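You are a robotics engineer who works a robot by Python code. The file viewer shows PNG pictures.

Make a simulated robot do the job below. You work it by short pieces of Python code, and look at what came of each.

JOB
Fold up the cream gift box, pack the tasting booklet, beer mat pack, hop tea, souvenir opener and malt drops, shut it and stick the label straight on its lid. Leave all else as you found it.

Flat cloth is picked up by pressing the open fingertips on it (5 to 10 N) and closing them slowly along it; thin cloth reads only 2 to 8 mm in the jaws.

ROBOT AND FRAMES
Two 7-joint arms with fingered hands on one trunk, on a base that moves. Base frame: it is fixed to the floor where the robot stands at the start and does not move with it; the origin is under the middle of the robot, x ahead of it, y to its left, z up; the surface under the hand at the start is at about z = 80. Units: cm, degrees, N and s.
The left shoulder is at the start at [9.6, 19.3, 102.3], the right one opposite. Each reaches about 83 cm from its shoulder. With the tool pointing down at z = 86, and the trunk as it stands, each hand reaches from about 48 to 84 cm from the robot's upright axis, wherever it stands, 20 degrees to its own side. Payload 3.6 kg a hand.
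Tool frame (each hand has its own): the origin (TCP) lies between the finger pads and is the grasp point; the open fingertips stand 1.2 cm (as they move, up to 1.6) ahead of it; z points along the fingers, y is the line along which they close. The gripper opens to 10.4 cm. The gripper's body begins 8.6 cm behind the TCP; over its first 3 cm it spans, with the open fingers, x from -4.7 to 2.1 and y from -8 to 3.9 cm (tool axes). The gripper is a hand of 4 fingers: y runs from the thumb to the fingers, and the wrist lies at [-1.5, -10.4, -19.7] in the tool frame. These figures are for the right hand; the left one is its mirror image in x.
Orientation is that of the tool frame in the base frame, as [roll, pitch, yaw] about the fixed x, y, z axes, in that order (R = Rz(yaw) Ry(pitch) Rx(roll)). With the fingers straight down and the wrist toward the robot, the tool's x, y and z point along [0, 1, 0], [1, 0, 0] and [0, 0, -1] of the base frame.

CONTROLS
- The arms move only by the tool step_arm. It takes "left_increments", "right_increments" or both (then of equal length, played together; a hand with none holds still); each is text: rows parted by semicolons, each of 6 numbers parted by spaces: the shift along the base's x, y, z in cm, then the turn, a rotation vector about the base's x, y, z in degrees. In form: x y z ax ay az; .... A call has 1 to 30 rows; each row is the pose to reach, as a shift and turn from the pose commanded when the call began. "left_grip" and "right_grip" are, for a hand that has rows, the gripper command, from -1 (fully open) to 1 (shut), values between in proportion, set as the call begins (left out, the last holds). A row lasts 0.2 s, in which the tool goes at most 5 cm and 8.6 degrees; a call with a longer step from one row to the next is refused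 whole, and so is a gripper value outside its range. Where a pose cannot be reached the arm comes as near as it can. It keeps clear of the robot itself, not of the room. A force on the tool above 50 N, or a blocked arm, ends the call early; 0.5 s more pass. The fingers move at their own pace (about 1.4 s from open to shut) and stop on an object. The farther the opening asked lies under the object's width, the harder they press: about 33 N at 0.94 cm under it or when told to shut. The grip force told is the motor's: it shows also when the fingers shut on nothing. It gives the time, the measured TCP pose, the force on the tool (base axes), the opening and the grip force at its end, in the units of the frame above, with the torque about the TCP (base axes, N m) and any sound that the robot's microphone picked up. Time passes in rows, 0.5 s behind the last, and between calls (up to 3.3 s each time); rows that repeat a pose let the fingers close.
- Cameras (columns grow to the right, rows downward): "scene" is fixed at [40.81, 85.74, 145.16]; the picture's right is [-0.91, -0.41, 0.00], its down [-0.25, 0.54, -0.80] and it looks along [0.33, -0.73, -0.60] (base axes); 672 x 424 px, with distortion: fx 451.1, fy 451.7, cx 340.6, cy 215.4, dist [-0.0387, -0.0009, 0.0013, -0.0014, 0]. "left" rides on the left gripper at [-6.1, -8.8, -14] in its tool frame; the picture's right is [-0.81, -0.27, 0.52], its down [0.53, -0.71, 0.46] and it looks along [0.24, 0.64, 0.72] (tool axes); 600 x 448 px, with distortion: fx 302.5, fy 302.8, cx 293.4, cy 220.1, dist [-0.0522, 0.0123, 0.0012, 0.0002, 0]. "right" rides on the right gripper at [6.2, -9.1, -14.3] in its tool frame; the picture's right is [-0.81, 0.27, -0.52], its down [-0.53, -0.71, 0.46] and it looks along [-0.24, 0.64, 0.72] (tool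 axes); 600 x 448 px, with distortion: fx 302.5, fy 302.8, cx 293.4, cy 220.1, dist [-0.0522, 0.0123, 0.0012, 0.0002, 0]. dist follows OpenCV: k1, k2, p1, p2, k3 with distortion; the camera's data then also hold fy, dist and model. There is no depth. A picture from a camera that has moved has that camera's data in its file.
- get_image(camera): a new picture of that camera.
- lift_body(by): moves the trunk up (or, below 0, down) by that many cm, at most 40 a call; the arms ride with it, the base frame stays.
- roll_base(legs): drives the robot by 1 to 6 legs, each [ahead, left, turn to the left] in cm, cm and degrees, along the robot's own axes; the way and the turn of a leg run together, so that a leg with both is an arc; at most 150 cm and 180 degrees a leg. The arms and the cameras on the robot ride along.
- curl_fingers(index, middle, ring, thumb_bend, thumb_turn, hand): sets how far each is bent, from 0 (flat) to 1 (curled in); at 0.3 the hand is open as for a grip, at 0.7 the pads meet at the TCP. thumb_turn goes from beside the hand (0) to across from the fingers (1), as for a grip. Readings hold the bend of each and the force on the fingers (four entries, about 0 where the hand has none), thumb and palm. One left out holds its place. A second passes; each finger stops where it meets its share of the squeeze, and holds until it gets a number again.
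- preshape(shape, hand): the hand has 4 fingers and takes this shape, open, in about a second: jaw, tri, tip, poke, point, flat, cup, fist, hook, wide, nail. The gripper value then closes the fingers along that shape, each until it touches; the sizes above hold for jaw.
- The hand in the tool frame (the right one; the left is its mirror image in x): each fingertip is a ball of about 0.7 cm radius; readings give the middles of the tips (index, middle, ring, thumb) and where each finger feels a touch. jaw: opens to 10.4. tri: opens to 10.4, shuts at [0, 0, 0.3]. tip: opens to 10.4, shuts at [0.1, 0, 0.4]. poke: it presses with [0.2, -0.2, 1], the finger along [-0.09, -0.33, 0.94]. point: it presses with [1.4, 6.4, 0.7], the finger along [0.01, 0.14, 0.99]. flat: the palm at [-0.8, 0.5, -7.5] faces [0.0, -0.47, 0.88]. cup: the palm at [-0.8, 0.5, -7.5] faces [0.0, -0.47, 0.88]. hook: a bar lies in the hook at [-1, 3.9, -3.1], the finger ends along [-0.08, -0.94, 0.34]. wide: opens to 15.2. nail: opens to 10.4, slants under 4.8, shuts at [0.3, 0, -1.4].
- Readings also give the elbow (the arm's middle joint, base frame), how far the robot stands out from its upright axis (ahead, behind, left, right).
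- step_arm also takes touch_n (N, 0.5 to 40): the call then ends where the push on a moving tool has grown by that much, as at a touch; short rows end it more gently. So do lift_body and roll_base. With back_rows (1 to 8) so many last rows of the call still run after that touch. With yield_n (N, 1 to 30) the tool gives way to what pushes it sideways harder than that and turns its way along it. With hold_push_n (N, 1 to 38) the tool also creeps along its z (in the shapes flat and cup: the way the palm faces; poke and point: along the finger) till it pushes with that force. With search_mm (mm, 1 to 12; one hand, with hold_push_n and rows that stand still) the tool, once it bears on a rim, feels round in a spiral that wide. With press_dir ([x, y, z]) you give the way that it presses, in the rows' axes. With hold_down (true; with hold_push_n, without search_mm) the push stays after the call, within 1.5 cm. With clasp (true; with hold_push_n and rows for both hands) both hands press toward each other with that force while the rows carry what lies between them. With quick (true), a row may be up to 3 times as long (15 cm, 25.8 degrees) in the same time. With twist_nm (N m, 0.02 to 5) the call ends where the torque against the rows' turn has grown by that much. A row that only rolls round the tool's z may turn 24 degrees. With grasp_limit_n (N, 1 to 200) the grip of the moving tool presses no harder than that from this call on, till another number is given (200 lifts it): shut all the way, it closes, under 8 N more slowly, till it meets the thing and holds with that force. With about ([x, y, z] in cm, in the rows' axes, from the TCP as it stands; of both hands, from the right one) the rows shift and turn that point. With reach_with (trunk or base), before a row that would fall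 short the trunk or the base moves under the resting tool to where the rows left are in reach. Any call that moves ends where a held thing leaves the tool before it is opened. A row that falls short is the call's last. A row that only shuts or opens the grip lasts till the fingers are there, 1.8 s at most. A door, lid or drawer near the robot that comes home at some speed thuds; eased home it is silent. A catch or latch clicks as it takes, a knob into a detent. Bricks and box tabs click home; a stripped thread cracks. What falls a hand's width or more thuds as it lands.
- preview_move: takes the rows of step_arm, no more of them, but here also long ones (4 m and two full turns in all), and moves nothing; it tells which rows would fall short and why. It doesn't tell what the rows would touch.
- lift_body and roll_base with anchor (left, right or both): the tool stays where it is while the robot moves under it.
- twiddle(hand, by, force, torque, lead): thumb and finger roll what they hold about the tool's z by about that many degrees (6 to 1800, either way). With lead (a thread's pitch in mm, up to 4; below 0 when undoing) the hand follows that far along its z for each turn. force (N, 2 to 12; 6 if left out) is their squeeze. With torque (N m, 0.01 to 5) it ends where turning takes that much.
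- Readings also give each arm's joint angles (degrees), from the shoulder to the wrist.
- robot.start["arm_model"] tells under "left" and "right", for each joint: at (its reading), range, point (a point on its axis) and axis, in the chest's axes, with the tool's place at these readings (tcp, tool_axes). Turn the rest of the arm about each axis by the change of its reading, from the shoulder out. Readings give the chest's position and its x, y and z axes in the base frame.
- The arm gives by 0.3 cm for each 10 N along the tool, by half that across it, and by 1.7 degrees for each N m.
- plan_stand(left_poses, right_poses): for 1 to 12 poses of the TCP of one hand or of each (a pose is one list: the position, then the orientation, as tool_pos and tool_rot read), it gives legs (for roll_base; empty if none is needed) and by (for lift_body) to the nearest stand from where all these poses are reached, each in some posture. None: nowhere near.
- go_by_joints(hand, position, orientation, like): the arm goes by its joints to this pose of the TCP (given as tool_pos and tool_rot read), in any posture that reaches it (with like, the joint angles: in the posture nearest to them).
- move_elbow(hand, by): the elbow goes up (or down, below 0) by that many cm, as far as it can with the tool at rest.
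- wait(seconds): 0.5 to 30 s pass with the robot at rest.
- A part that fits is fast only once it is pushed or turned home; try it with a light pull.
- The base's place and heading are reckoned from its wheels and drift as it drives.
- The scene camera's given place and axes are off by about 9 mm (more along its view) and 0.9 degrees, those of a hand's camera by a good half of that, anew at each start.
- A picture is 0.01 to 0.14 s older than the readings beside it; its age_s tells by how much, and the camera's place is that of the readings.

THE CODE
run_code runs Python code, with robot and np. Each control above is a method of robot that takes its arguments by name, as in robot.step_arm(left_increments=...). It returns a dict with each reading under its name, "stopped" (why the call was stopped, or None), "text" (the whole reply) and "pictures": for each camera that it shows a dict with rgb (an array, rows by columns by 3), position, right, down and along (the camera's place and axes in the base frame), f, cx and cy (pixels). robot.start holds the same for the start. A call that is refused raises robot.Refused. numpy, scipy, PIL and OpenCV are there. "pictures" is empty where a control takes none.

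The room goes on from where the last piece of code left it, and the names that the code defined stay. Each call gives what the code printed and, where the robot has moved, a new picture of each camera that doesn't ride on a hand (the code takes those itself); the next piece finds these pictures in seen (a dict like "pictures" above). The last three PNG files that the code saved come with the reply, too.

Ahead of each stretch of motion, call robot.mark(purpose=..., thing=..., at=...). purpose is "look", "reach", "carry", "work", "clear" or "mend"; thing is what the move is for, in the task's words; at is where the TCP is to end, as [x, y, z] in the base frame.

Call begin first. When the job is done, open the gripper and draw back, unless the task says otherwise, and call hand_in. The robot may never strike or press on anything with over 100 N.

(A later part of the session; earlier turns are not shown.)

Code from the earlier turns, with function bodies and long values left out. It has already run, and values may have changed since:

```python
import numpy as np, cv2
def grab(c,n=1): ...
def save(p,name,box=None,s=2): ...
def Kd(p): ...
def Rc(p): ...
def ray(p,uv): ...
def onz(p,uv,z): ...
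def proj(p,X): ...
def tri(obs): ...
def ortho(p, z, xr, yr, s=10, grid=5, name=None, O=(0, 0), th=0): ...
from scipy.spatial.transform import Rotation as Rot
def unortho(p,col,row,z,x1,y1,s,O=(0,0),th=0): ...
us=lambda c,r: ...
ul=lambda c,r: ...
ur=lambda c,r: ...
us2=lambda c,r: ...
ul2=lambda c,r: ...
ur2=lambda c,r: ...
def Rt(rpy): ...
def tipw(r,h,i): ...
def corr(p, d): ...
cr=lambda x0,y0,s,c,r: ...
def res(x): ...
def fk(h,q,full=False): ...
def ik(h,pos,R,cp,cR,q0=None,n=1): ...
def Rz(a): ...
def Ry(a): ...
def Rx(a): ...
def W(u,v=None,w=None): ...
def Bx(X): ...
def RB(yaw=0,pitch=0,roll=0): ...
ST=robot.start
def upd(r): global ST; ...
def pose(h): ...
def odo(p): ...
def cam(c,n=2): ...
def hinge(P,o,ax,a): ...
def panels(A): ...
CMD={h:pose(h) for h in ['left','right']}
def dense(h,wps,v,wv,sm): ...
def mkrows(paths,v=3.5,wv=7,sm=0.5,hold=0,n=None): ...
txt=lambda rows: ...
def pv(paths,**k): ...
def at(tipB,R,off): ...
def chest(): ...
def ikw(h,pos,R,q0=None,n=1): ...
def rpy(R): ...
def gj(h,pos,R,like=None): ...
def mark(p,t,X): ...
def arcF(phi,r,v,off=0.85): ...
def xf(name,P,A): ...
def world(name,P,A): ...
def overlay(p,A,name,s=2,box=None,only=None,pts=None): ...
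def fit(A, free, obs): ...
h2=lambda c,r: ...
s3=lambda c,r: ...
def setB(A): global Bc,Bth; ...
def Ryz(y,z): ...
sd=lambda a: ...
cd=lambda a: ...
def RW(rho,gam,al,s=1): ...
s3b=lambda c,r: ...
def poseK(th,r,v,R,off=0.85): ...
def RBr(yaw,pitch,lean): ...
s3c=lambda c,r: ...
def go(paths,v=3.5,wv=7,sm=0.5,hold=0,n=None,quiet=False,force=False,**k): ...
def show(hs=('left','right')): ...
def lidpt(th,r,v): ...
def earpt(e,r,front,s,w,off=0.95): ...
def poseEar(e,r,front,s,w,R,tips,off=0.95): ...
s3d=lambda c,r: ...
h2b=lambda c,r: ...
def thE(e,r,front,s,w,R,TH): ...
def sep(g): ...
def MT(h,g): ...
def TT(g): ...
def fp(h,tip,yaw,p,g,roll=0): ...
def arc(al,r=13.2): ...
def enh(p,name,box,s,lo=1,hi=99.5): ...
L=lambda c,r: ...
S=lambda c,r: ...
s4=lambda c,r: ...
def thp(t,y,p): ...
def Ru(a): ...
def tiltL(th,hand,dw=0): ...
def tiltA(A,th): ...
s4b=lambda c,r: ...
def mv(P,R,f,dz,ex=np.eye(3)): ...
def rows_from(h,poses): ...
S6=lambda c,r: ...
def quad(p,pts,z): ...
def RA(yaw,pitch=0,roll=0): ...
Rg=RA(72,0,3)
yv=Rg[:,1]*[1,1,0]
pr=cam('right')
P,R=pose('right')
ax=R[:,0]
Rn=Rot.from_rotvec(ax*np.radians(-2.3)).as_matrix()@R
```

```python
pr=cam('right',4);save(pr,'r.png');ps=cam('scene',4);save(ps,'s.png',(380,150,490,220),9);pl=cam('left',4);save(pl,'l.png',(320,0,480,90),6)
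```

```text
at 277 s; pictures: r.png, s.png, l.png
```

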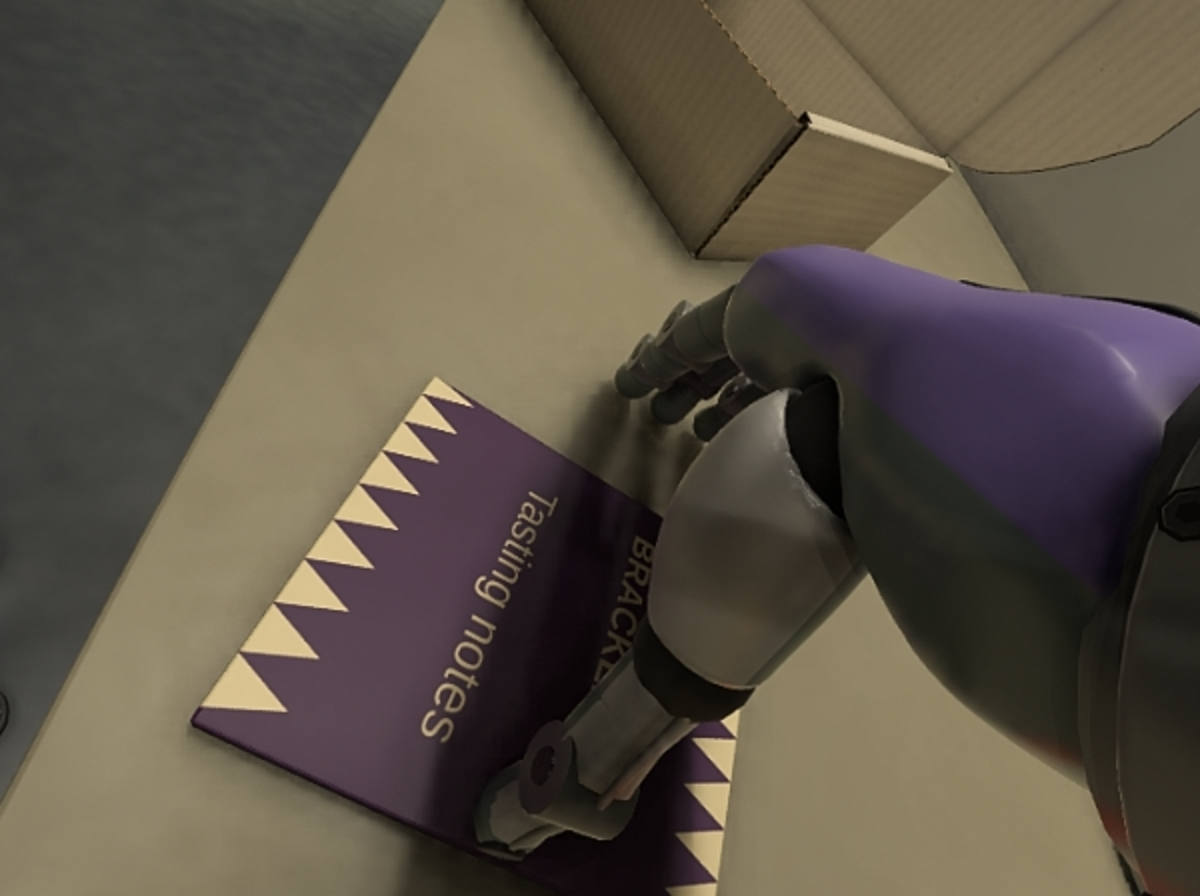

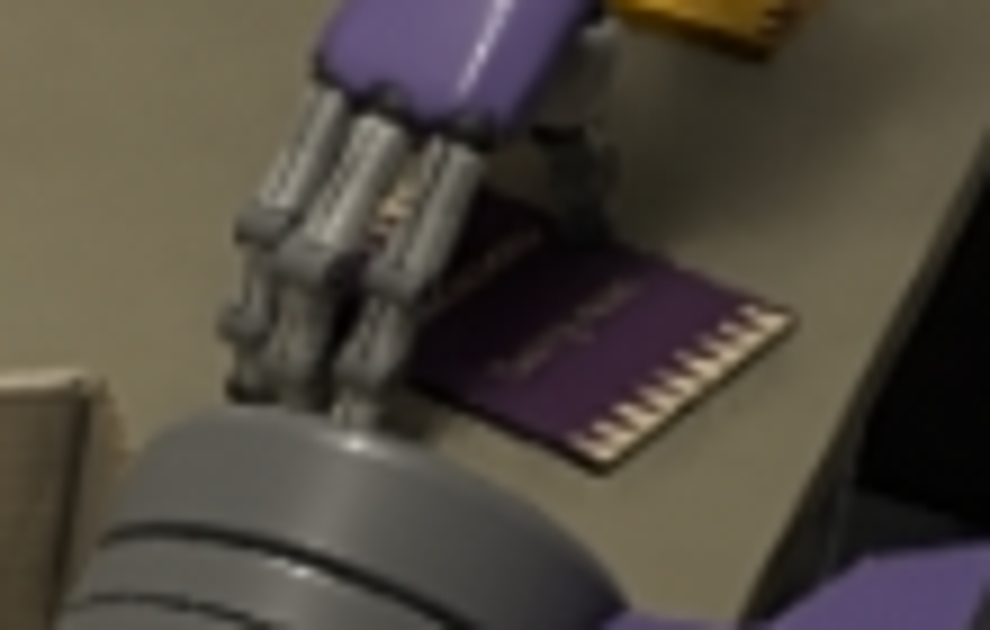

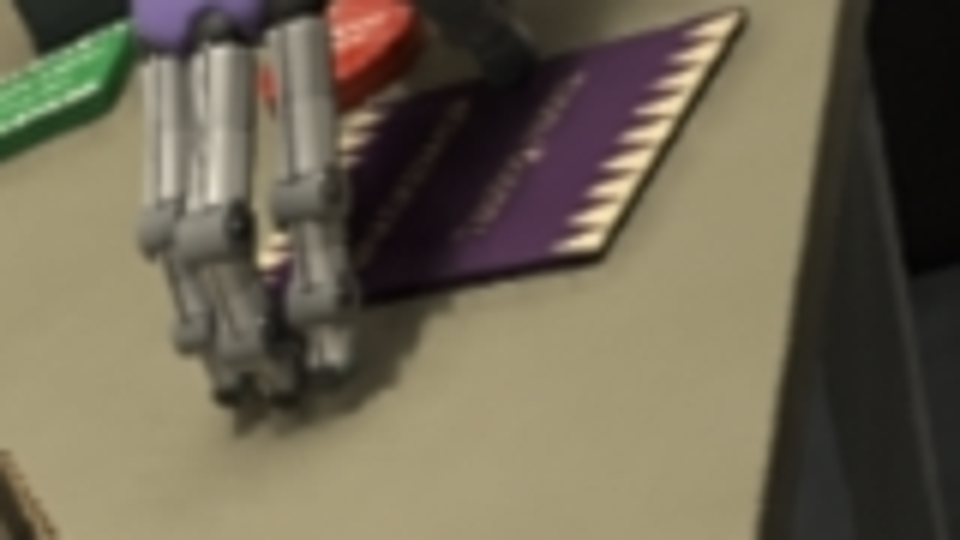

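```python
Q=onz(pr,[h2(437,376),h2(192,718),h2(660,515),h2(520,870),h2(738,715),h2(718,890)],80.45);print(Q.round(2))
e1=Q[2]-Q[0];e1/=np.linalg.norm(e1);e2=Q[0]-Q[1];wd=np.linalg.norm(e2);e2/=wd
print(np.degrees(np.arctan2(e1[1],e1[0])),np.degrees(np.arctan2(e2[1],e2[0])),wd,(Q[4]-Q[0])@e1,(Q[5]-Q[0])@e1)
cb=(Q[0]+Q[1])/2+6.15*e1;print(cb)
P,R=pose('right');print(P,(cb-P)@R[:,1],(cb-P)@R[:,0])
```

```text
[[ 54.31 -11.19  80.45]
 [ 50.85 -21.04  80.45]
 [ 62.12 -13.95  80.45]
 [ 57.75 -23.45  80.45]
 [ 64.32 -19.85  80.45]
 [ 62.98 -23.96  80.45]]
-19.450911106061383 70.66146335508844 10.442992673248414 12.324624400418914 12.428158515963517
[ 58.37661559 -18.16135359  80.45      ]
[ 59.23 -15.77  80.94] -2.55164872614038 0.043340209265329735
at 277 s; pictures: none, as the robot has not moved
```

```python
P,R=pose('right');CMD['right']=(P+[0,0,-0.15],R)
Rg=RA(70.6,1.3,-2.5);T=np.array([58.4,-18.15,81.0])
mark('mend','tasting booklet',T)
go({'right':[(P+[0,0,0.8],R),(np.r_[T[:2],81.75],Rg),(T,Rg)]},v=1.0,sm=0.25,hold=1)
def tips(h='right'): print(ST[h+'_tool_pos'],ST[h+'_tool_rot'],'w',ST[h+'_gripper_width'],'gf',ST[h+'_grasp_force'],'bend',ST[h+'_bend'],'\n ',ST[h+'_fingertips'],'\n  touch',ST[h+'_touch'],'\n  z',[round(float(tipw(ST,h,i)[2]),2) for i in range(4)])
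tips();print(rpy(Rg))
pr=cam('right',2);save(pr,'r.png')
```

```text
t 278.5  
right B [-22.59 -26.82   1.21] F [ 0.2  1.3 -0.2] w 11.67 ff [0.0, 0.0, 0.0, 0.0, 0.0, 0.0] q [122, 100, -129, 129, -104, 25, 162]
   tips [[-18.3, -21.7, 1.5], [-17.1, -22.9, 1.5], [-15.9, -24.1, 1.9], [-27.3, -31.4, 1.2]]
Traceback (most recent call last):
  File "code118", line 7, in <module>
    tips();print(rpy(Rg))
    ~~~~^^
  File "code118", line 6, in tips
    def tips(h='right'): print(ST[h+'_tool_pos'],ST[h+'_tool_rot'],'w',ST[h+'_gripper_width'],'gf',ST[h+'_grasp_force'],'bend',ST[h+'_bend'],'\n ',ST[h+'_fingertips'],'\n  touch',ST[h+'_touch'],'\n  z',[round(float(tipw(ST,h,i)[2]),2) for i in range(4)])
                                                                                                                                                                                   ~~^^^^^^^^^^^^
KeyError: 'right_touch'
at 279 s; pictures: scene
```

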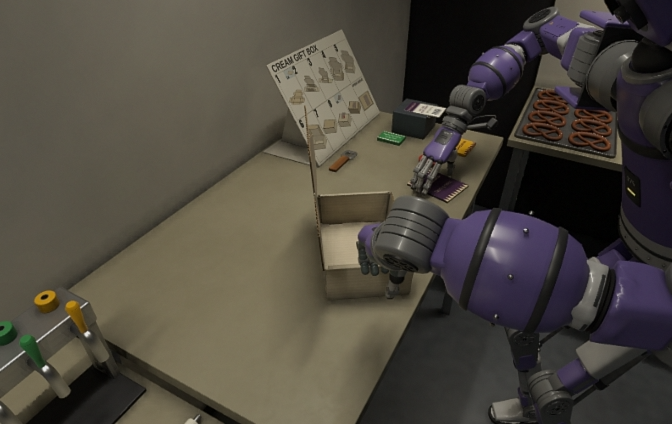

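```python
def tips(h='right'): print(ST[h+'_tool_pos'],ST[h+'_tool_rot'],'w',ST[h+'_gripper_width'],'gf',ST[h+'_grasp_force'],'bend',ST[h+'_bend'],'\n ',ST[h+'_fingertips'],'\n  touch',ST.get(h+'_touch'),'\n  z',[round(float(tipw(ST,h,i)[2]),2) for i in range(4)])
tips();print(rpy(Rg))
pr=cam('right',2);save(pr,'r.png')
P,R=pose('right')
print([round(float((P+R@np.array(t))[2]),2) for t in [(0.6,5.9,0.28),(-1.1,5.9,0.35),(0,-5.9,0.13)]])
```

```text
[58.45, -18.01, 81.01] [178.1, 2.4, 160.6] w 11.67 gf 0.0 bend [0.26, 0.26, 0.26, 0.08, 0.98] 
  [[0.64, 6.67, -0.09], [-1.05, 6.63, -0.01], [-2.81, 6.7, -0.35], [0.04, -6.54, -0.22]] 
  touch None 
  z [81.29, 81.28, 81.7, 81.01]
[178.7, 2.5, 160.54]
[80.9, 80.9, 80.68]
at 279 s; pictures: r.png
```

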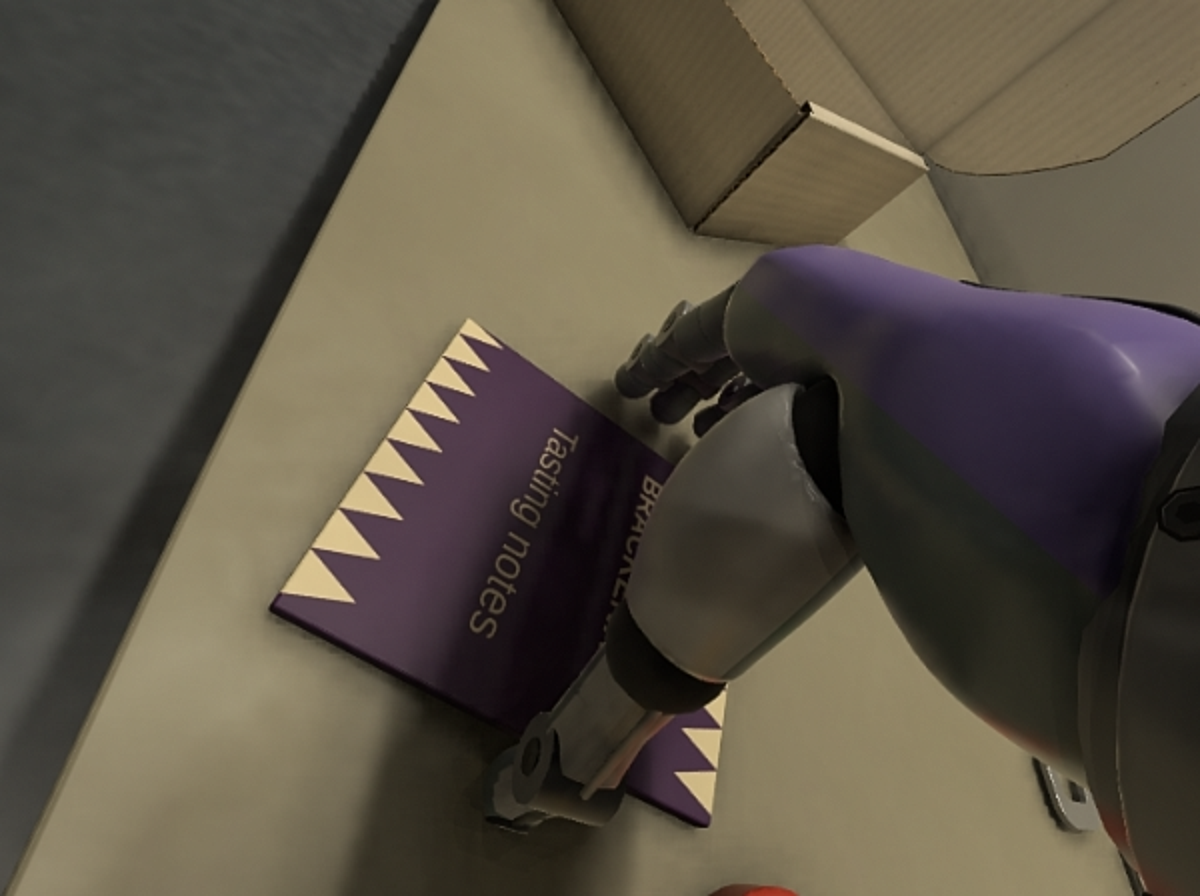

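```python
P,R=CMD['right']
go({'right':[(P+[-0.03,-0.1,-0.12],R)]},hold=1,right_grip=-0.41,quiet=True);tips()
upd(robot.curl_fingers(hand='right',index=0.345,middle=0.345));show(['right']);tips()
pr=cam('right',2);save(pr,'r.png')
```

```text
[58.3, -18.15, 80.94] [178.3, 2.4, 160.6] w 10.77 gf 0.1 bend [0.29, 0.29, 0.29, 0.38, 0.97] 
  [[0.64, 6.05, 0.19], [-1.15, 6.12, 0.27], [-2.76, 6.23, -0.14], [-0.01, -6.21, -0.12]] 
  touch [None, None, None, [-0.02, -6.2, 0.68]] 
  z [80.9, 80.9, 81.38, 80.88]
t 280.3  
right B [-22.79 -26.84   1.19] F [0.8 0.7 3.2] w 10.23 ff [0.5, 4.6, 0.0, 0.1, 3.8, 0.0] q [122, 100, -129, 129, -104, 25, 161]
   tips [[-19.5, -22.6, 1.0], [-18.2, -24.1, 1.1], [-16.4, -24.4, 1.7], [-27.4, -31.2, 0.9]]
[58.28, -18.12, 80.99] [177.8, 2.5, 160.6] w 10.23 gf 4.4 bend [0.35, 0.36, 0.29, 0.34, 0.97] 
  [[0.68, 5.31, 0.39], [-1.22, 5.2, 0.38], [-2.76, 6.23, -0.14], [0.13, -6.39, 0.04]] 
  touch [[0.58, 4.71, 0.49], [-1.08, 4.91, 0.75], None, [0.16, -5.89, 0.23]] 
  z [80.77, 80.86, 81.49, 80.7]
at 280 s; pictures: scene, r.png
```

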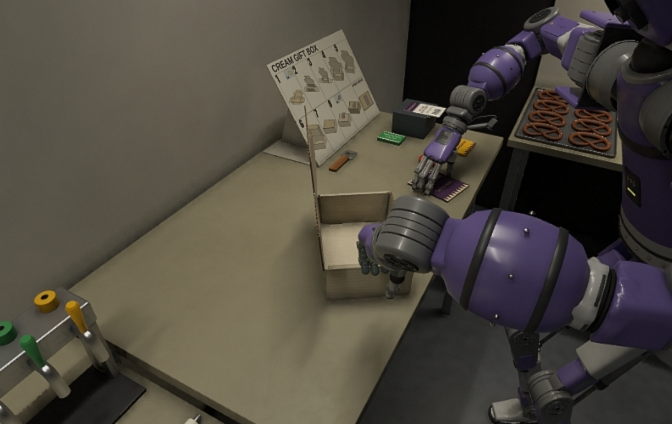

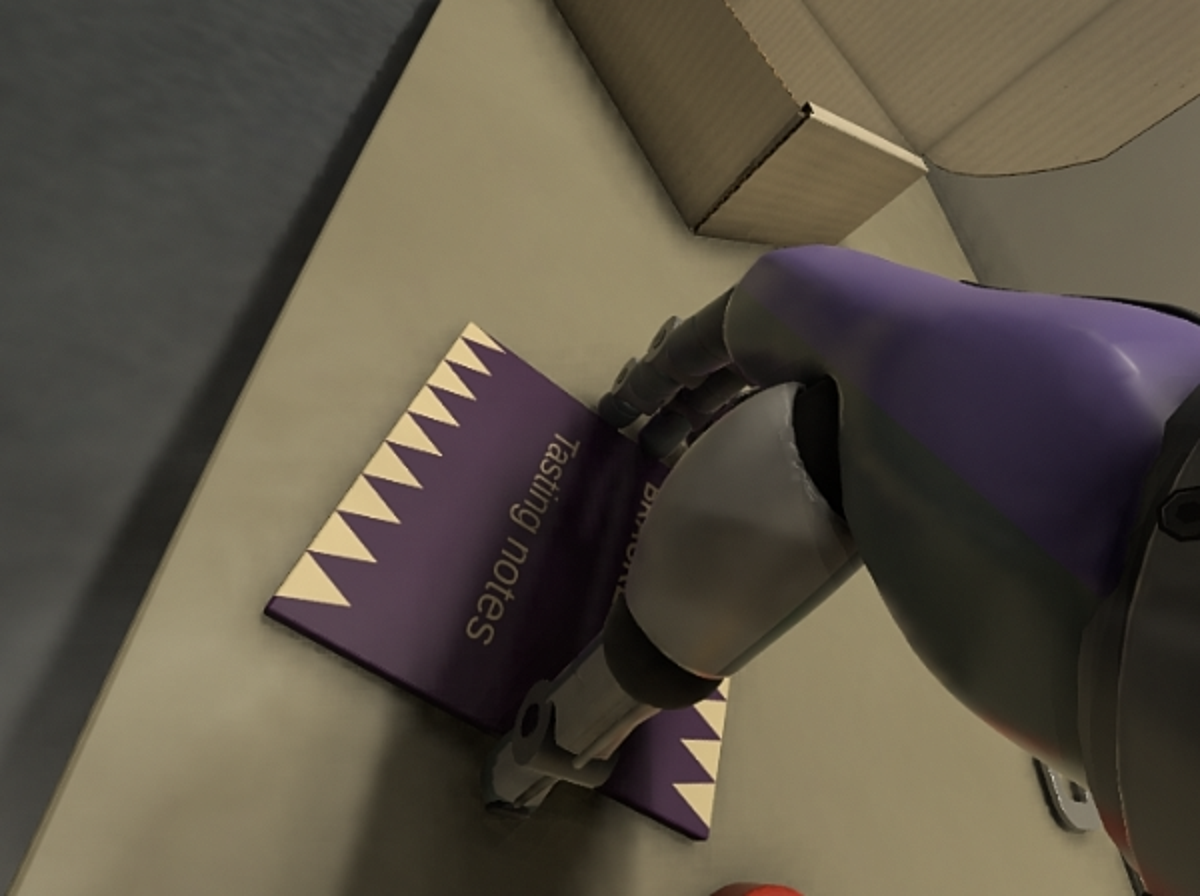

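```python
upd(robot.curl_fingers(hand='right',index=0.375));show(['right']);tips()
P,R=CMD['right']
mark('carry','tasting booklet',W(0.7,3,1.6))
go({'right':[(P+[0,0,2.4],R)]},v=0.7);tips()
pr=cam('right',2);save(pr,'r.png');pl=cam('left',4);save(pl,'l.png',(320,0,480,90),6)
```

```text
t 281.6  
right B [-22.8  -26.85   1.17] F [-0.3  0.8  2.7] w 10.14 ff [2.7, 0.7, 0.0, 0.0, 3.0, 0.0] q [122, 100, -129, 129, -104, 25, 161]
   tips [[-19.5, -22.8, 1.0], [-18.0, -24.0, 1.0], [-16.4, -24.4, 1.7], [-27.4, -31.3, 0.9]]
[58.28, -18.13, 80.97] [177.9, 2.4, 160.6] w 10.14 gf 3.1 bend [0.35, 0.34, 0.29, 0.34, 0.97] 
  [[0.58, 5.21, 0.33], [-1.35, 5.39, 0.41], [-2.76, 6.23, -0.14], [0.08, -6.37, 0.06]] 
  touch [[0.64, 4.67, 0.46], [-0.94, 5.49, 1.08], None, [0.05, -5.91, 0.18]] 
  z [80.81, 80.81, 81.45, 80.67]
t 282.8 stopped in row 4 (right hand): the held thing left the tool; the commanded pose is now the measured one ['stopped in row 4 (right hand): the held thing left the tool; the commanded pose is now the measured one']
right B [-22.72 -26.98   2.34] F [ 0.2  0.1 -0.8] w 9.42 ff [0.1, 0.0, 0.0, 0.0, 0.0, 0.0] q [122, 101, -126, 130, -102, 28, 160]
   tips [[-19.6, -23.1, 2.1], [-18.1, -24.0, 2.1], [-16.4, -24.6, 2.8], [-26.9, -31.1, 2.0]]
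Traceback (most recent call last):
  File "code121", line 5, in <module>
    go({'right':[(P+[0,0,2.4],R)]},v=0.7);tips()
    ~~^^^^^^^^^^^^^^^^^^^^^^^^^^^^^^^^^^^
  File "code45", line 10, in go
    raise RuntimeError('stopped: '+r['stopped'])
RuntimeError: stopped: stopped in row 4 (right hand): the held thing left the tool; the commanded pose is now the measured one
at 283 s; pictures: scene
```

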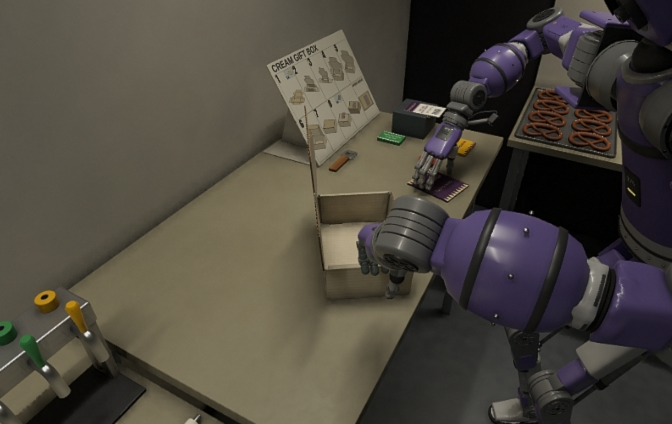

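```python
tips()
pr=cam('right',4);save(pr,'r.png');ps=cam('scene',4)
print(onz(pr,[h2(440,0),h2(240,395),h2(10,890)],79.9).round(2))
for h,poses in [('left',[((58.3,-18.1,81.5),-109),((49.4,-15,81.5),-90),((46,-15,80.5),-90),((49.9,-8,81.5),-90),((46.4,-8,80.5),-90),(W(0.5,-3,1.5),-64)]),('right',[((49.4,-20,81.5),88),((46,-20,80.5),88),((45.5,-28,80.5),88),((58,-42,81),-8),((58,-42,81),82),((78,-38,81),0),((86.5,-19,81),0),((63.2,-29,81),20)])]:
    for p,y in poses:
        print(np.round(p,1),y,end=' ');ikw(h,np.array(p,float),RA(y),None,6)
```

```text
[58.41, -18.21, 82.14] [178.2, 2.5, 160.7] w 9.42 gf 0.1 bend [0.37, 0.34, 0.29, 0.34, 0.97] 
  [[0.59, 4.98, 0.38], [-1.12, 5.39, 0.42], [-2.76, 6.23, -0.14], [0.04, -5.94, 0.19]] 
  touch None 
  z [81.89, 81.94, 82.6, 81.76]
[[ 50.61  11.23  79.9 ]
 [ 48.69 -15.6   79.9 ]
 [ 47.95 -26.15  79.9 ]]
[ 58.3 -18.1  81.5] -109 left q [ 95. -23. -90.  52. 101. -66. -67.] err 0.41 margin 0 elbowB [-24.   7.  25.] wristB [-15. -20.  21.]
[ 49.4 -15.   81.5] -90 left q [ 85.  -3. -87.  95.  71. -62. -23.] err 0.0 margin 20 elbowB [-23.  17.  20.] wristB [-23. -11.  21.]
[ 46.  -15.   80.5] -90 left q [ 81.  -1. -88. 102.  65. -63. -18.] err 0.0 margin 22 elbowB [-24.  19.  18.] wristB [-27. -10.  20.]
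[49.9 -8.  81.5] -90 left q [ 86.   8. -85. 101.  76. -63. -29.] err 0.0 margin 31 elbowB [-22.  23.  20.] wristB [-20.  -5.  21.]
[46.4 -8.  80.5] -90 left q [ 83.  11. -86. 108.  70. -63. -25.] err 0.0 margin 34 elbowB [-24.  25.  18.] wristB [-23.  -4.  20.]
[68.8 13.5 81.3] -64 left q [ 90.  10. -65.  59.  86. -66. -54.] err 0.01 margin 33 elbowB [-21.  25.  23.] wristB [ 2.  7. 21.]
[ 49.4 -20.   81.5] 88 right q [ 18. 112. -48. 137. -13.   4.  64.] err 0.01 margin 7 elbowB [-46. -46.  46.] wristB [-35. -35.  21.]
[ 46.  -20.   80.5] 88 right q [ 26. 109. -59. 141.  38.  -1.   7.] err 0.01 margin 3 elbowB [-48. -47.  44.] wristB [-38. -33.  20.]
[ 45.5 -28.   80.5] 88 right q [ 31. 117. -75. 132.  24.  17.  14.] err 0.01 margin 12 elbowB [-49. -45.  48.] wristB [-42. -40.  20.]
[ 58 -42  81] -8 right q [  73.  119. -103.  127.   -3.  -28.  114.] err 0.0 margin 17 elbowB [-59. -45.  45.] wristB [-43. -44.  21.]
[ 58 -42  81] 82 right q [ 32. 111. -71.  93.   6.  47.  41.] err 0.0 margin 36 elbowB [-49. -46.  45.] wristB [-38. -58.  21.]
[ 78 -38  81] 0 right q [ 20.  97. -30.  94.  53. -23.  62.] err 0.0 margin 50 elbowB [-47. -47.  39.] wristB [-24. -50.  21.]
[ 86.5 -19.   81. ] 0 right q [ 75.  61. -57.  83.  42. -57.  54.] err 0.0 margin 58 elbowB [-36. -42.  26.] wristB [ -8. -37.  21.]
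[ 63.2 -29.   81. ] 20 right q [ 56. 107. -75. 128.  10. -25.  89.] err 0.0 margin 16 elbowB [-52. -47.  42.] wristB [-34. -39.  21.]
at 283 s; pictures: r.png
```

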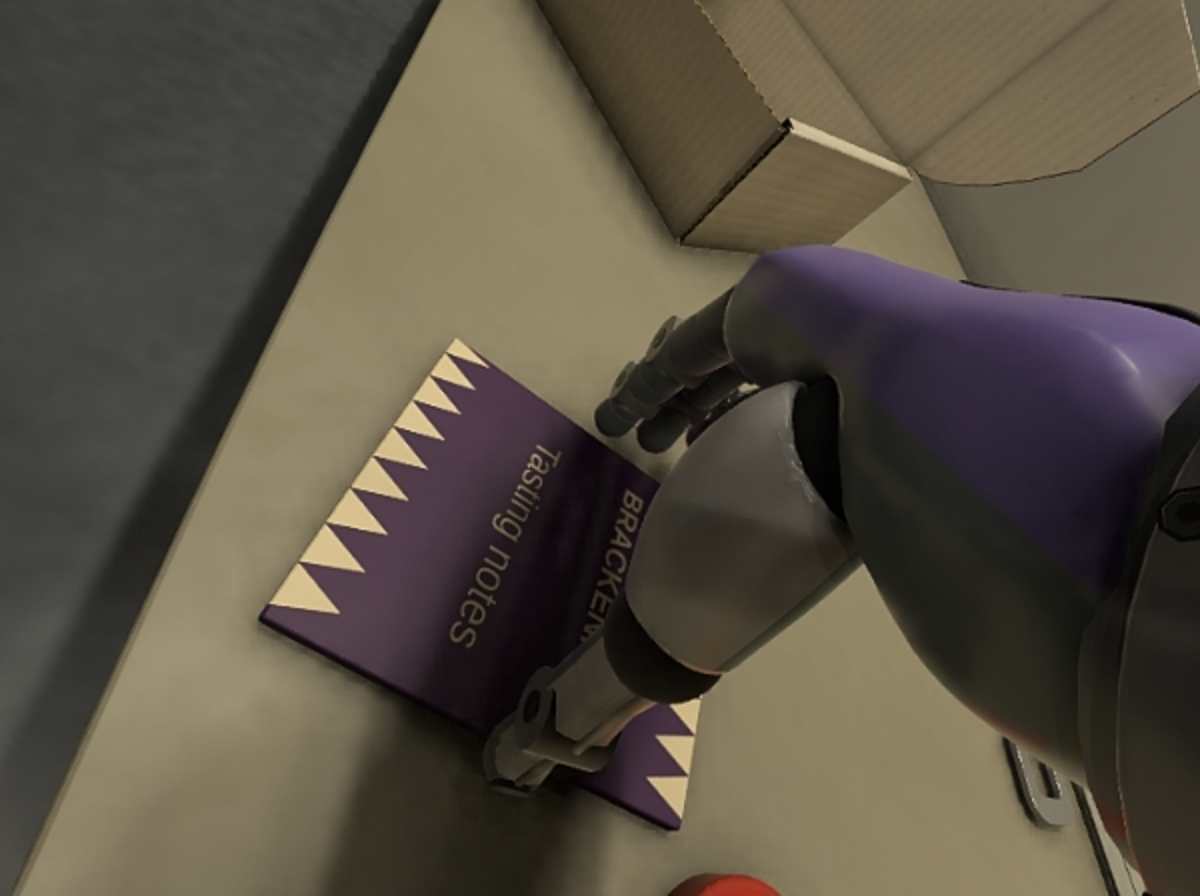

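```python
Q=onz(pr,[h2(458,338),h2(260,618),h2(655,478),h2(678,827)],80.45);print(Q.round(2))
e1=Q[3]-Q[1];Lb=np.linalg.norm(e1);e1/=Lb;e2=Q[0]-Q[1];wd=np.linalg.norm(e2);e2/=wd
print(np.degrees(np.arctan2(e1[1],e1[0])),np.degrees(np.arctan2(e2[1],e2[0])),wd,Lb)
cb=(Q[0]+Q[3])/2;print(cb)
q=np.array(ST['left_joint angles'])
for p,y in [((54,25,94),-60),((54,5,92),-75),((59.5,-18,82),-86),((51.8,-8,82),-86),((46.6,-6.8,80.5),-108),((50,0,92),-95),(W(-2.5,-3,12),-64),(W(-2.5,-3,1.5),-64)]:
    print(np.round(p,1),y,end=' ');q=ikw('left',np.array(p,float),RA(y),q)
pv({'left':[(np.array(p,float),RA(y)) for p,y in [((54,25,94),-60),((54,5,92),-75),((59.5,-18,82),-86),((51.8,-8,82),-86),((46.6,-6.8,80.5),-108),((50,0,92),-95),(W(-2.5,-3,12),-64),(W(-2.5,-3,1.5),-64)]],
    'right':[(np.array([58,-20,88.]),RA(71)),(np.array([60,-40,92.]),RA(78))]},v=4.8,wv=8)
```

```text
[[ 54.14 -11.39  80.45]
 [ 50.57 -21.29  80.45]
 [ 62.25 -14.28  80.45]
 [ 62.12 -25.28  80.45]]
-19.067270055275046 70.16733213707856 10.51552188983051 12.21290479917723
[ 58.12968407 -18.33573119  80.45      ]
[54 25 94] -60 left q [110.  52. -83. 103. -72.  61. 139.] err 0.0 margin 33 elbowB [-27.  45.  34.] wristB [-7. 24. 34.]
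[54  5 92] -75 left q [108.  27. -86. 109. -85.  57. 156.] err 0.01 margin 16 elbowB [-20.  34.  32.] wristB [-13.   6.  32.]
[ 59.5 -18.   82. ] -86 left q [ 94. -17. -89.  64. -94.  56. 143.] err 0.01 margin 6 elbowB [-23.  10.  24.] wristB [-16. -18.  22.]
[51.8 -8.  82. ] -86 left q [  82.    6.  -78.   98. -109.   68.  152.] err 0.01 margin 20 elbowB [-23.  23.  18.] wristB [-19.  -6.  22.]
[46.6 -6.8 80.5] -108 left q [ 90.   8. -91. 100. -92.  63. 132.] err 0.0 margin 31 elbowB [-21.  24.  22.] wristB [-20.  -5.  20.]
[50  0 92] -95 left q [113.  20. -93. 109. -74.  57. 142.] err 0.0 margin 30 elbowB [-19.  30.  34.] wristB [-16.   1.  32.]
[66.1 12.2 91.8] -64 left q [112.  20. -89.  78. -73.  57. 141.] err 0.0 margin 31 elbowB [-19.  30.  33.] wristB [-1.  7. 32.]
[66.1 12.2 81.3] -64 left q [ 98.  17. -85.  70. -82.  54. 133.] err 0.0 margin 39 elbowB [-20.  29.  26.] wristB [-1.  7. 21.]
{'left': 28, 'right': 28} every row is in reach
left fingertips at the last pose, as now bent (base frame): [[66.5, 9.5, 80.7], [68.0, 10.3, 80.6], [69.5, 10.8, 81.0], [64.9, 14.1, 80.8]]
right fingertips at the last pose, as now bent (base frame): [[60.4, -35.1, 91.6], [62.1, -35.0, 91.6], [63.9, -34.6, 92.1], [58.6, -45.8, 91.8]]
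at 283 s; pictures: scene
```

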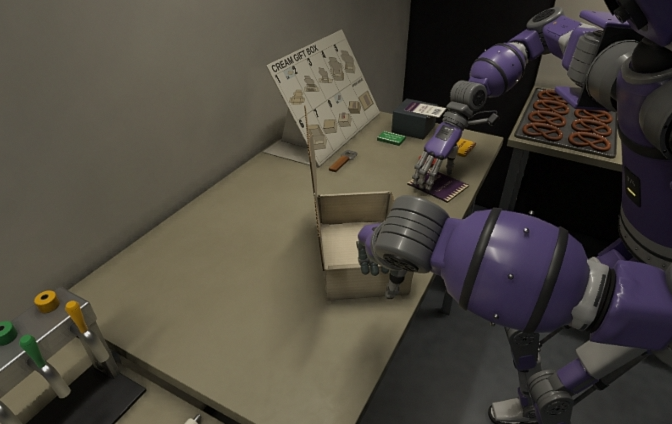

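```python
CMD['right']=pose('right');CMD['left']=pose('left')
Rd=RA(-92,0.7,0);Td=cb+1.2*e1;Td[2]=82.5
mark('reach','tasting booklet',Td)
go({'left':[(np.array([54,24,94.]),RA(-63)),(np.array([54,4,93.]),RA(-78)),(np.array([58,-15,88.]),RA(-90)),(Td+[0,0,2],Rd),(Td,Rd,1.5)],
    'right':[(np.array([58.3,-20,87.]),RA(72),4.5),(np.array([58,-38,90.]),RA(79),4.5),(np.array([57.9,-41.9,88.]),RA(81),0.6)]},v=4.2,sm=0.5,left_grip=-0.15,right_grip=-0.6)
tips('left')
pl=cam('left',2);save(pl,'l.png');pr=cam('right',4);save(pr,'r.png')
```

```text
t 286.6  
left B [-22.11 -27.84   2.81] F [-0.1 -0.5  0. ] w 5.87 ff [0.0, 0.0, 0.0, 0.0, 0.0, 0.0] q [98, -20, -91, 60, -85, 56, 135]
   tips [[-24.4, -30.8, 2.4], [-22.9, -31.6, 2.4], [-21.5, -32.3, 2.8], [-20.3, -24.6, 2.5]]
right B [-33.72 -48.14   8.13] F [ 0.8 -0.2  0.2] w 12.26 ff [0.0, 0.1, 0.1, 0.0, 0.0, 0.0] q [128, 123, -108, 99, -59, 75, 94]
   tips [[-30.4, -42.3, 8.5], [-28.9, -43.2, 8.3], [-27.5, -44.1, 8.5], [-37.6, -53.8, 8.5]]
[59.33, -18.72, 82.61] [179.4, 0.1, -1.9] w 5.87 gf 0.0 bend [0.47, 0.47, 0.47, 0.47, 1.0] 
  [[-0.63, 3.71, 0.46], [1.06, 3.7, 0.42], [2.65, 3.64, 0.01], [0.05, -3.68, 0.24]] 
  touch None 
  z [82.19, 82.23, 82.63, 82.33]
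at 287 s; pictures: scene, l.png, r.png
```

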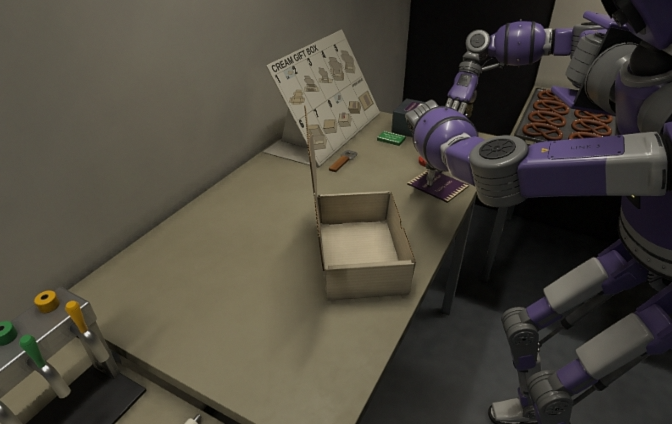

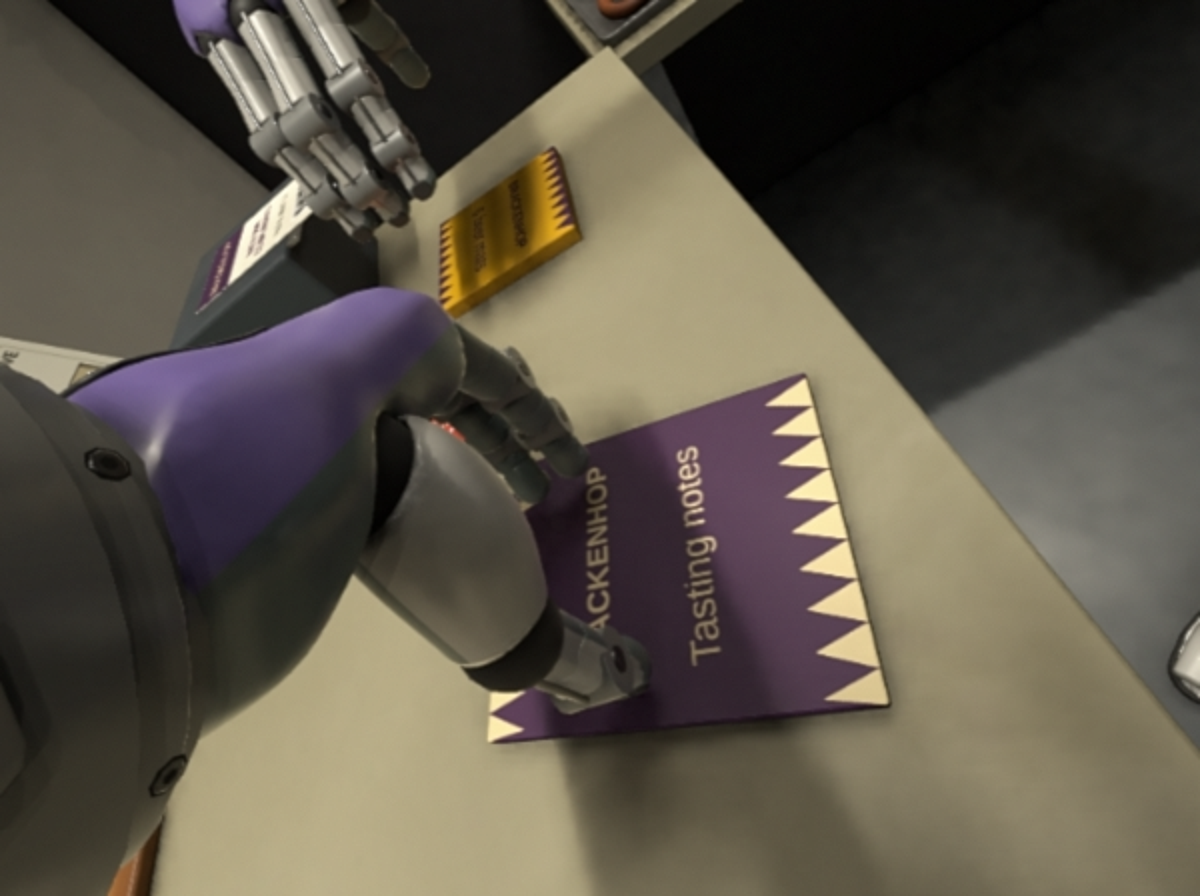

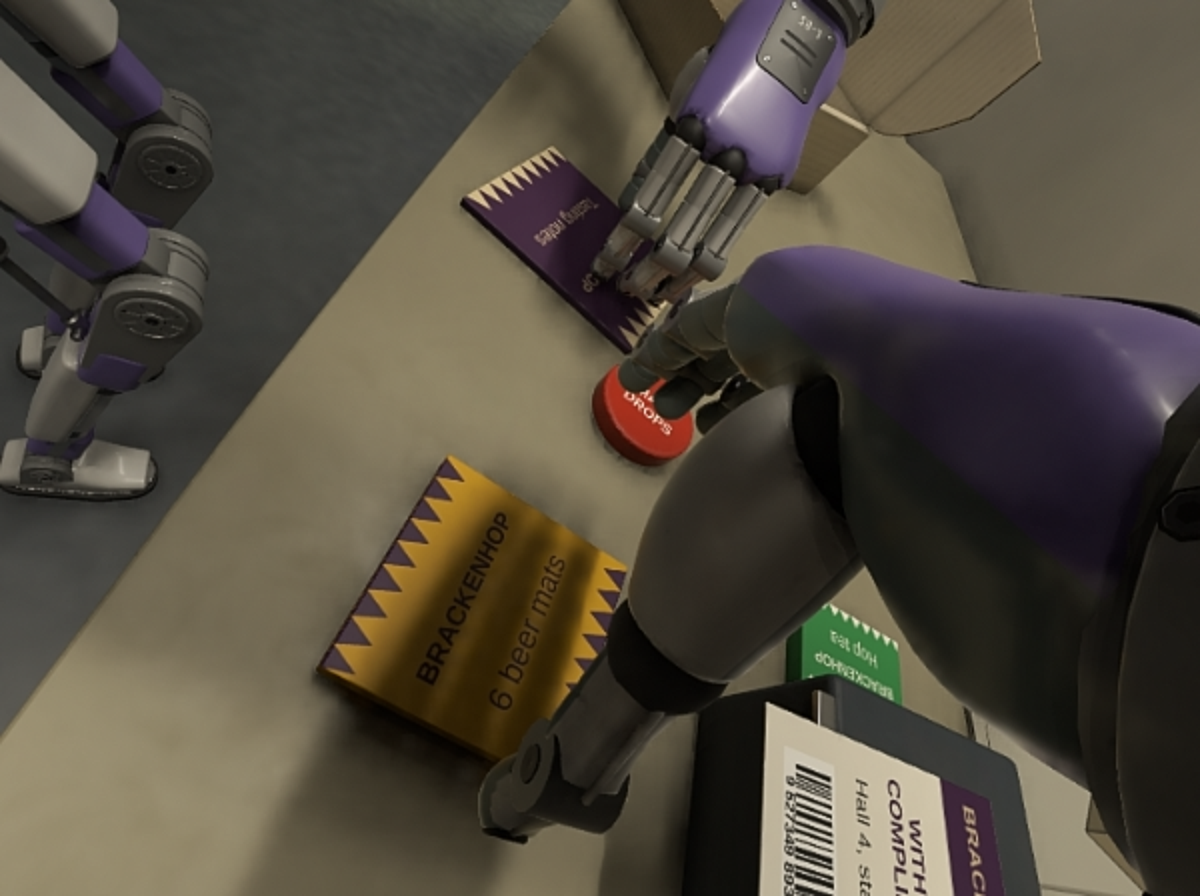

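```python
PLm,PRm=pl,pr
mark('work','tasting booklet',[51.6,-9,81.6])
P,R=CMD['left']
go({'left':[(P+[0,0,-1.8],R)]},v=0.45,touch_n=4);tips('left')
zt=min(tipw(ST,'left',i)[2] for i in (0,1))-0.76;print('top',zt)
Q=onz(pl,[h2(804,374),h2(888,704),h2(488,741)],zt);print(Q.round(2),np.linalg.norm(Q[0]-Q[1]),np.linalg.norm(Q[2]-Q[1]));cbL=(Q[0]+Q[2])/2;print(cbL)
E=onz(pl,[h2(612,48),h2(930,413),h2(1200,757)],zt-0.55);print(E.round(2))
```

```text
t 288.0 stopped in row 5 (left hand): the force on the tool changed by as much as was asked; the commanded pose now lies on the row's line, as far along as the tool got ["stopped in row 5 (left hand): the force on the tool changed by as much as was asked; the commanded pose now lies on the row's line, as far along as the tool got"]
left B [-22.21 -27.91   2.03] F [0.2 0.4 0.8] w 5.95 ff [0.1, 0.2, 0.0, 0.0, 0.8, 0.0] q [97, -20, -92, 59, -85, 56, 134]
   tips [[-24.5, -30.9, 1.6], [-23.0, -31.7, 1.6], [-21.6, -32.4, 2.0], [-20.4, -24.7, 1.8]]
[59.27, -18.82, 81.83] [179.5, 0.1, -1.9] w 5.95 gf 0.1 bend [0.47, 0.47, 0.47, 0.47, 1.0] 
  [[-0.63, 3.71, 0.46], [1.06, 3.7, 0.42], [2.65, 3.64, 0.01], [0.05, -3.68, 0.24]] 
  touch [None, None, None, [-0.34, -4.17, 1.22]] 
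  z [81.4, 81.44, 81.85, 81.56]
top 80.64349317024255
[[ 50.21 -21.3   80.64]
 [ 53.71 -11.53  80.64]
 [ 65.37 -15.76  80.64]] 10.37909549730315 12.408724628719435
[ 57.79091674 -18.53158435  80.64349317]
[[ 45.32 -54.51  80.09]
 [ 48.06 -17.91  80.09]
 [ 49.01  -8.19  80.09]]
at 288 s; pictures: scene
```

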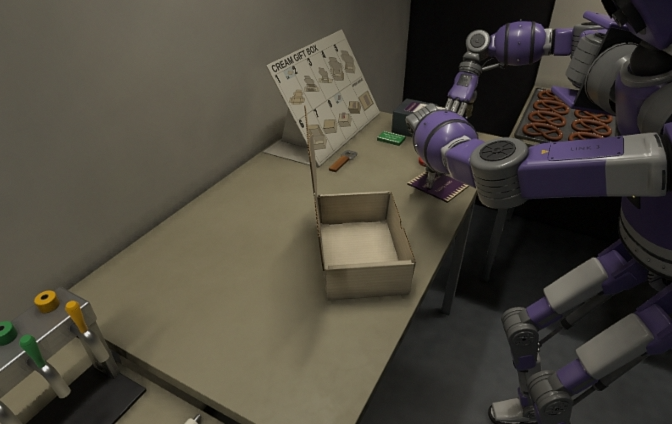

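```python
P,R=CMD['left']
go({'left':[(P,R,0.01),(np.array([51.75,-9.17,P[2]]),Rz(5)@R)]},v=1.6,hold_push_n=6) if False else None
rows=mkrows({'left':[(np.array([51.75,-9.17,P[2]]),Rz(5)@R)]},v=1.6)['left'];rows=np.vstack([np.zeros((1,6)),rows])
upd(robot.step_arm(left_increments=txt(rows),hold_push_n=6));CMD['left']=pose('left');show(['left']);tips('left')
pl=cam('left',2);save(pl,'l.png');pr=cam('right',2);save(pr,'r.png',(150,0,450,200),3)
```

```text
t 290.7  
left B [-24.8  -16.04   1.94] F [-0.3 -1.5  6.2] w 6.14 ff [0.1, 0.0, 0.1, 0.1, 5.7, 0.0] q [99, 5, -96, 97, -96, 50, 156]
   tips [[-26.8, -19.2, 1.5], [-25.1, -20.0, 1.6], [-23.8, -20.4, 2.0], [-23.3, -12.4, 1.6]]
[51.74, -9.29, 81.74] [179.6, -0.2, 2.7] w 6.14 gf 0.1 bend [0.47, 0.47, 0.47, 0.46, 0.99] 
  [[-0.63, 3.71, 0.46], [1.25, 3.72, 0.37], [2.65, 3.64, 0.01], [-0.05, -3.9, 0.3]] 
  touch [None, None, None, [-0.42, -4.4, 1.25]] 
  z [81.3, 81.4, 81.76, 81.41]
at 291 s; pictures: scene, l.png, r.png
```

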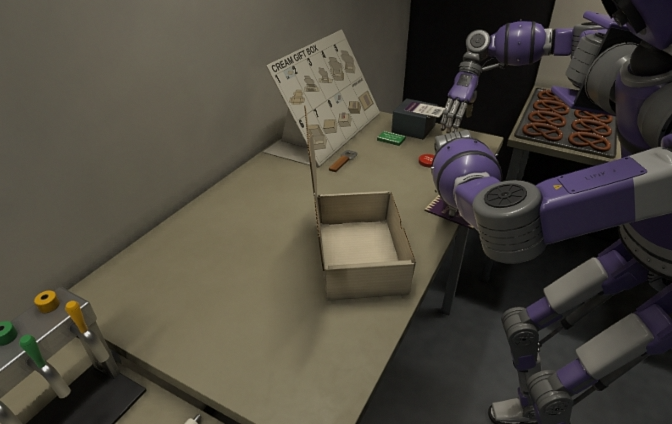

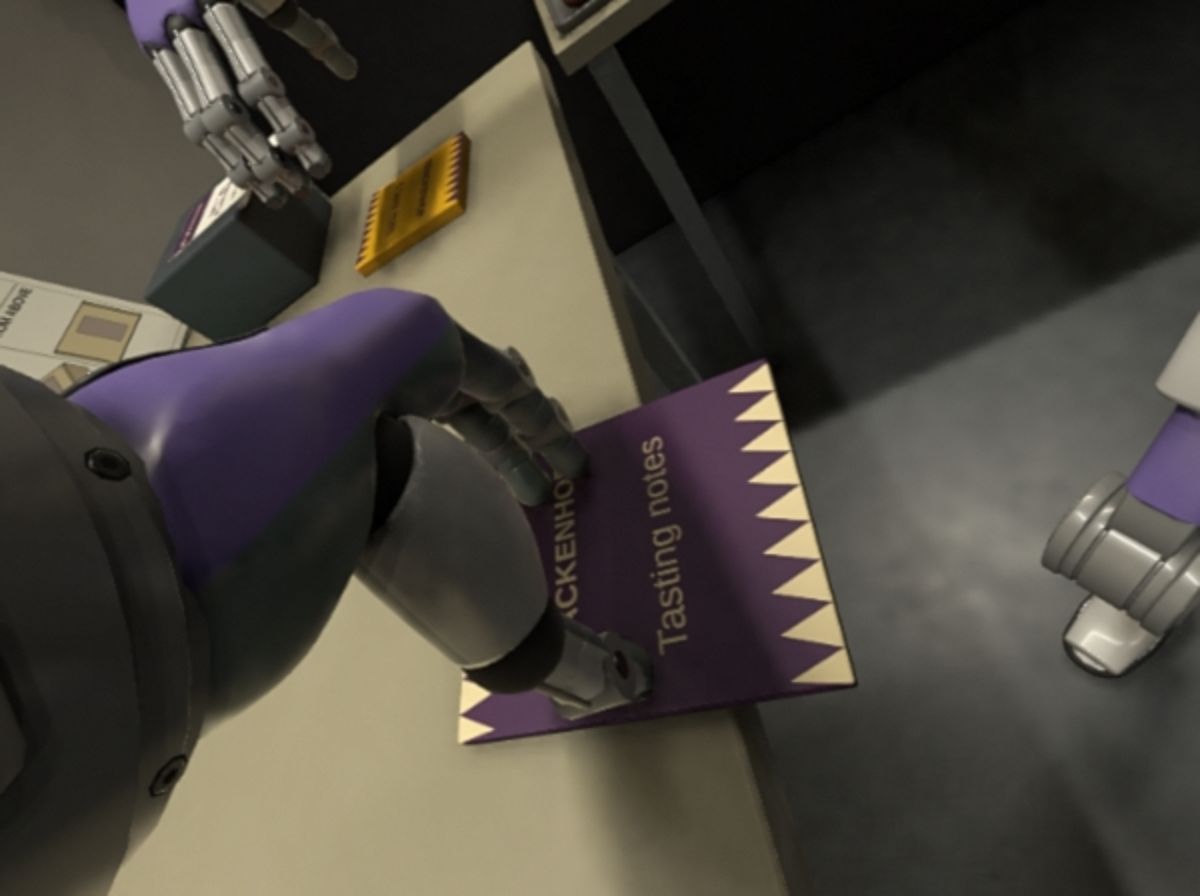

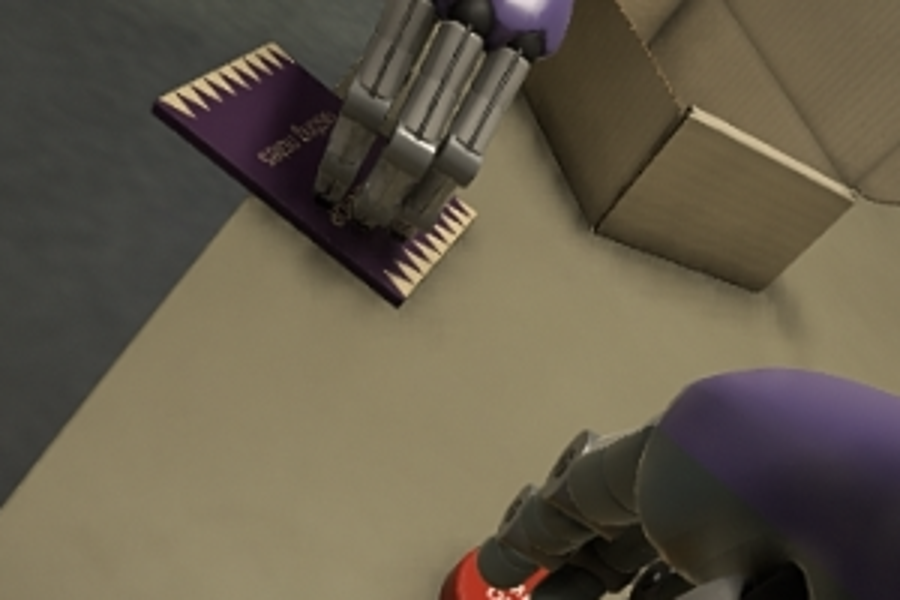

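```python
zt=80.5
Q=onz(pl,[h2(766,359),h2(857,684),h2(459,744)],zt);print(Q.round(2),np.linalg.norm(Q[0]-Q[1]),np.linalg.norm(Q[2]-Q[1]));cbL=(Q[0]+Q[2])/2;print(cbL)
E=onz(pl,[h2(531,42),h2(637,400),h2(737,715),h2(785,885)],zt-0.55);print(E.round(2))
e1=(Q[2]-Q[1])/np.linalg.norm(Q[2]-Q[1]);e2=np.array([-e1[1],e1[0],0]);angb=np.degrees(np.arctan2(e1[1],e1[0]));print(angb)
de=(E[3]-E[1])/np.linalg.norm(E[3]-E[1]);ne=np.array([de[1],-de[0],0])
ins=lambda X:(np.array(X)-E[1])@ne
print('COM inside',ins(cbL))
for off in (3,3.5,4):
    T=cbL-off*e1;print(off,[round(float(ins(T+x*e1-y*e2)),2) for x,y in [(-0.6,5.9),(1.1,5.9),(2.8,5.9),(0,-5.9),(0,-6.8)]])
R3=lambda c,r:cr(150,0,3,c,r)
QR=onz(pr,[R3(153,103),R3(400,303),R3(478,211),R3(273,43)],80.45);print(QR.round(2),onz(pr,[R3(247,198),R3(0,510)],79.9).round(2))
```

```text
[[ 43.74 -13.16  80.5 ]
 [ 45.98  -2.95  80.5 ]
 [ 58.17  -5.71  80.5 ]] 10.455336278936548 12.495057069931121
[50.95691358 -9.43924795 80.5       ]
[[ 45.4  -54.74  79.95]
 [ 48.53 -15.12  79.95]
 [ 49.22  -3.49  79.95]
 [ 49.56   0.31  79.95]]
-12.772158274013425
COM inside 2.0431126444493652
3 [-2.43, -0.75, 0.93, -0.0, 0.14]
3.5 [-2.92, -1.24, 0.43, -0.5, -0.36]
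4 [-3.42, -1.74, -0.06, -0.99, -0.85]
[[ 43.88 -13.37  80.45]
 [ 55.91 -16.18  80.45]
 [ 58.24  -5.37  80.45]
 [ 46.14  -2.95  80.45]] [[ 48.65 -14.73  79.9 ]
 [ 47.23 -34.17  79.9 ]]
at 291 s; pictures: none, as the robot has not moved
```

```python
P,R=pose('left');CMD['left']=(P+[0,0,-0.2],R)
go({'left':[(P+[-1.0,0,-0.2],R,0.5),(P+[-1.0,0,1.8],R,1.2)]},sm=0.2,quiet=True)
upd(robot.preshape(shape='wide',hand='left'))
pl=cam('left',2);save(pl,'l.png')
```

```text
at 293 s; pictures: scene, l.png
```

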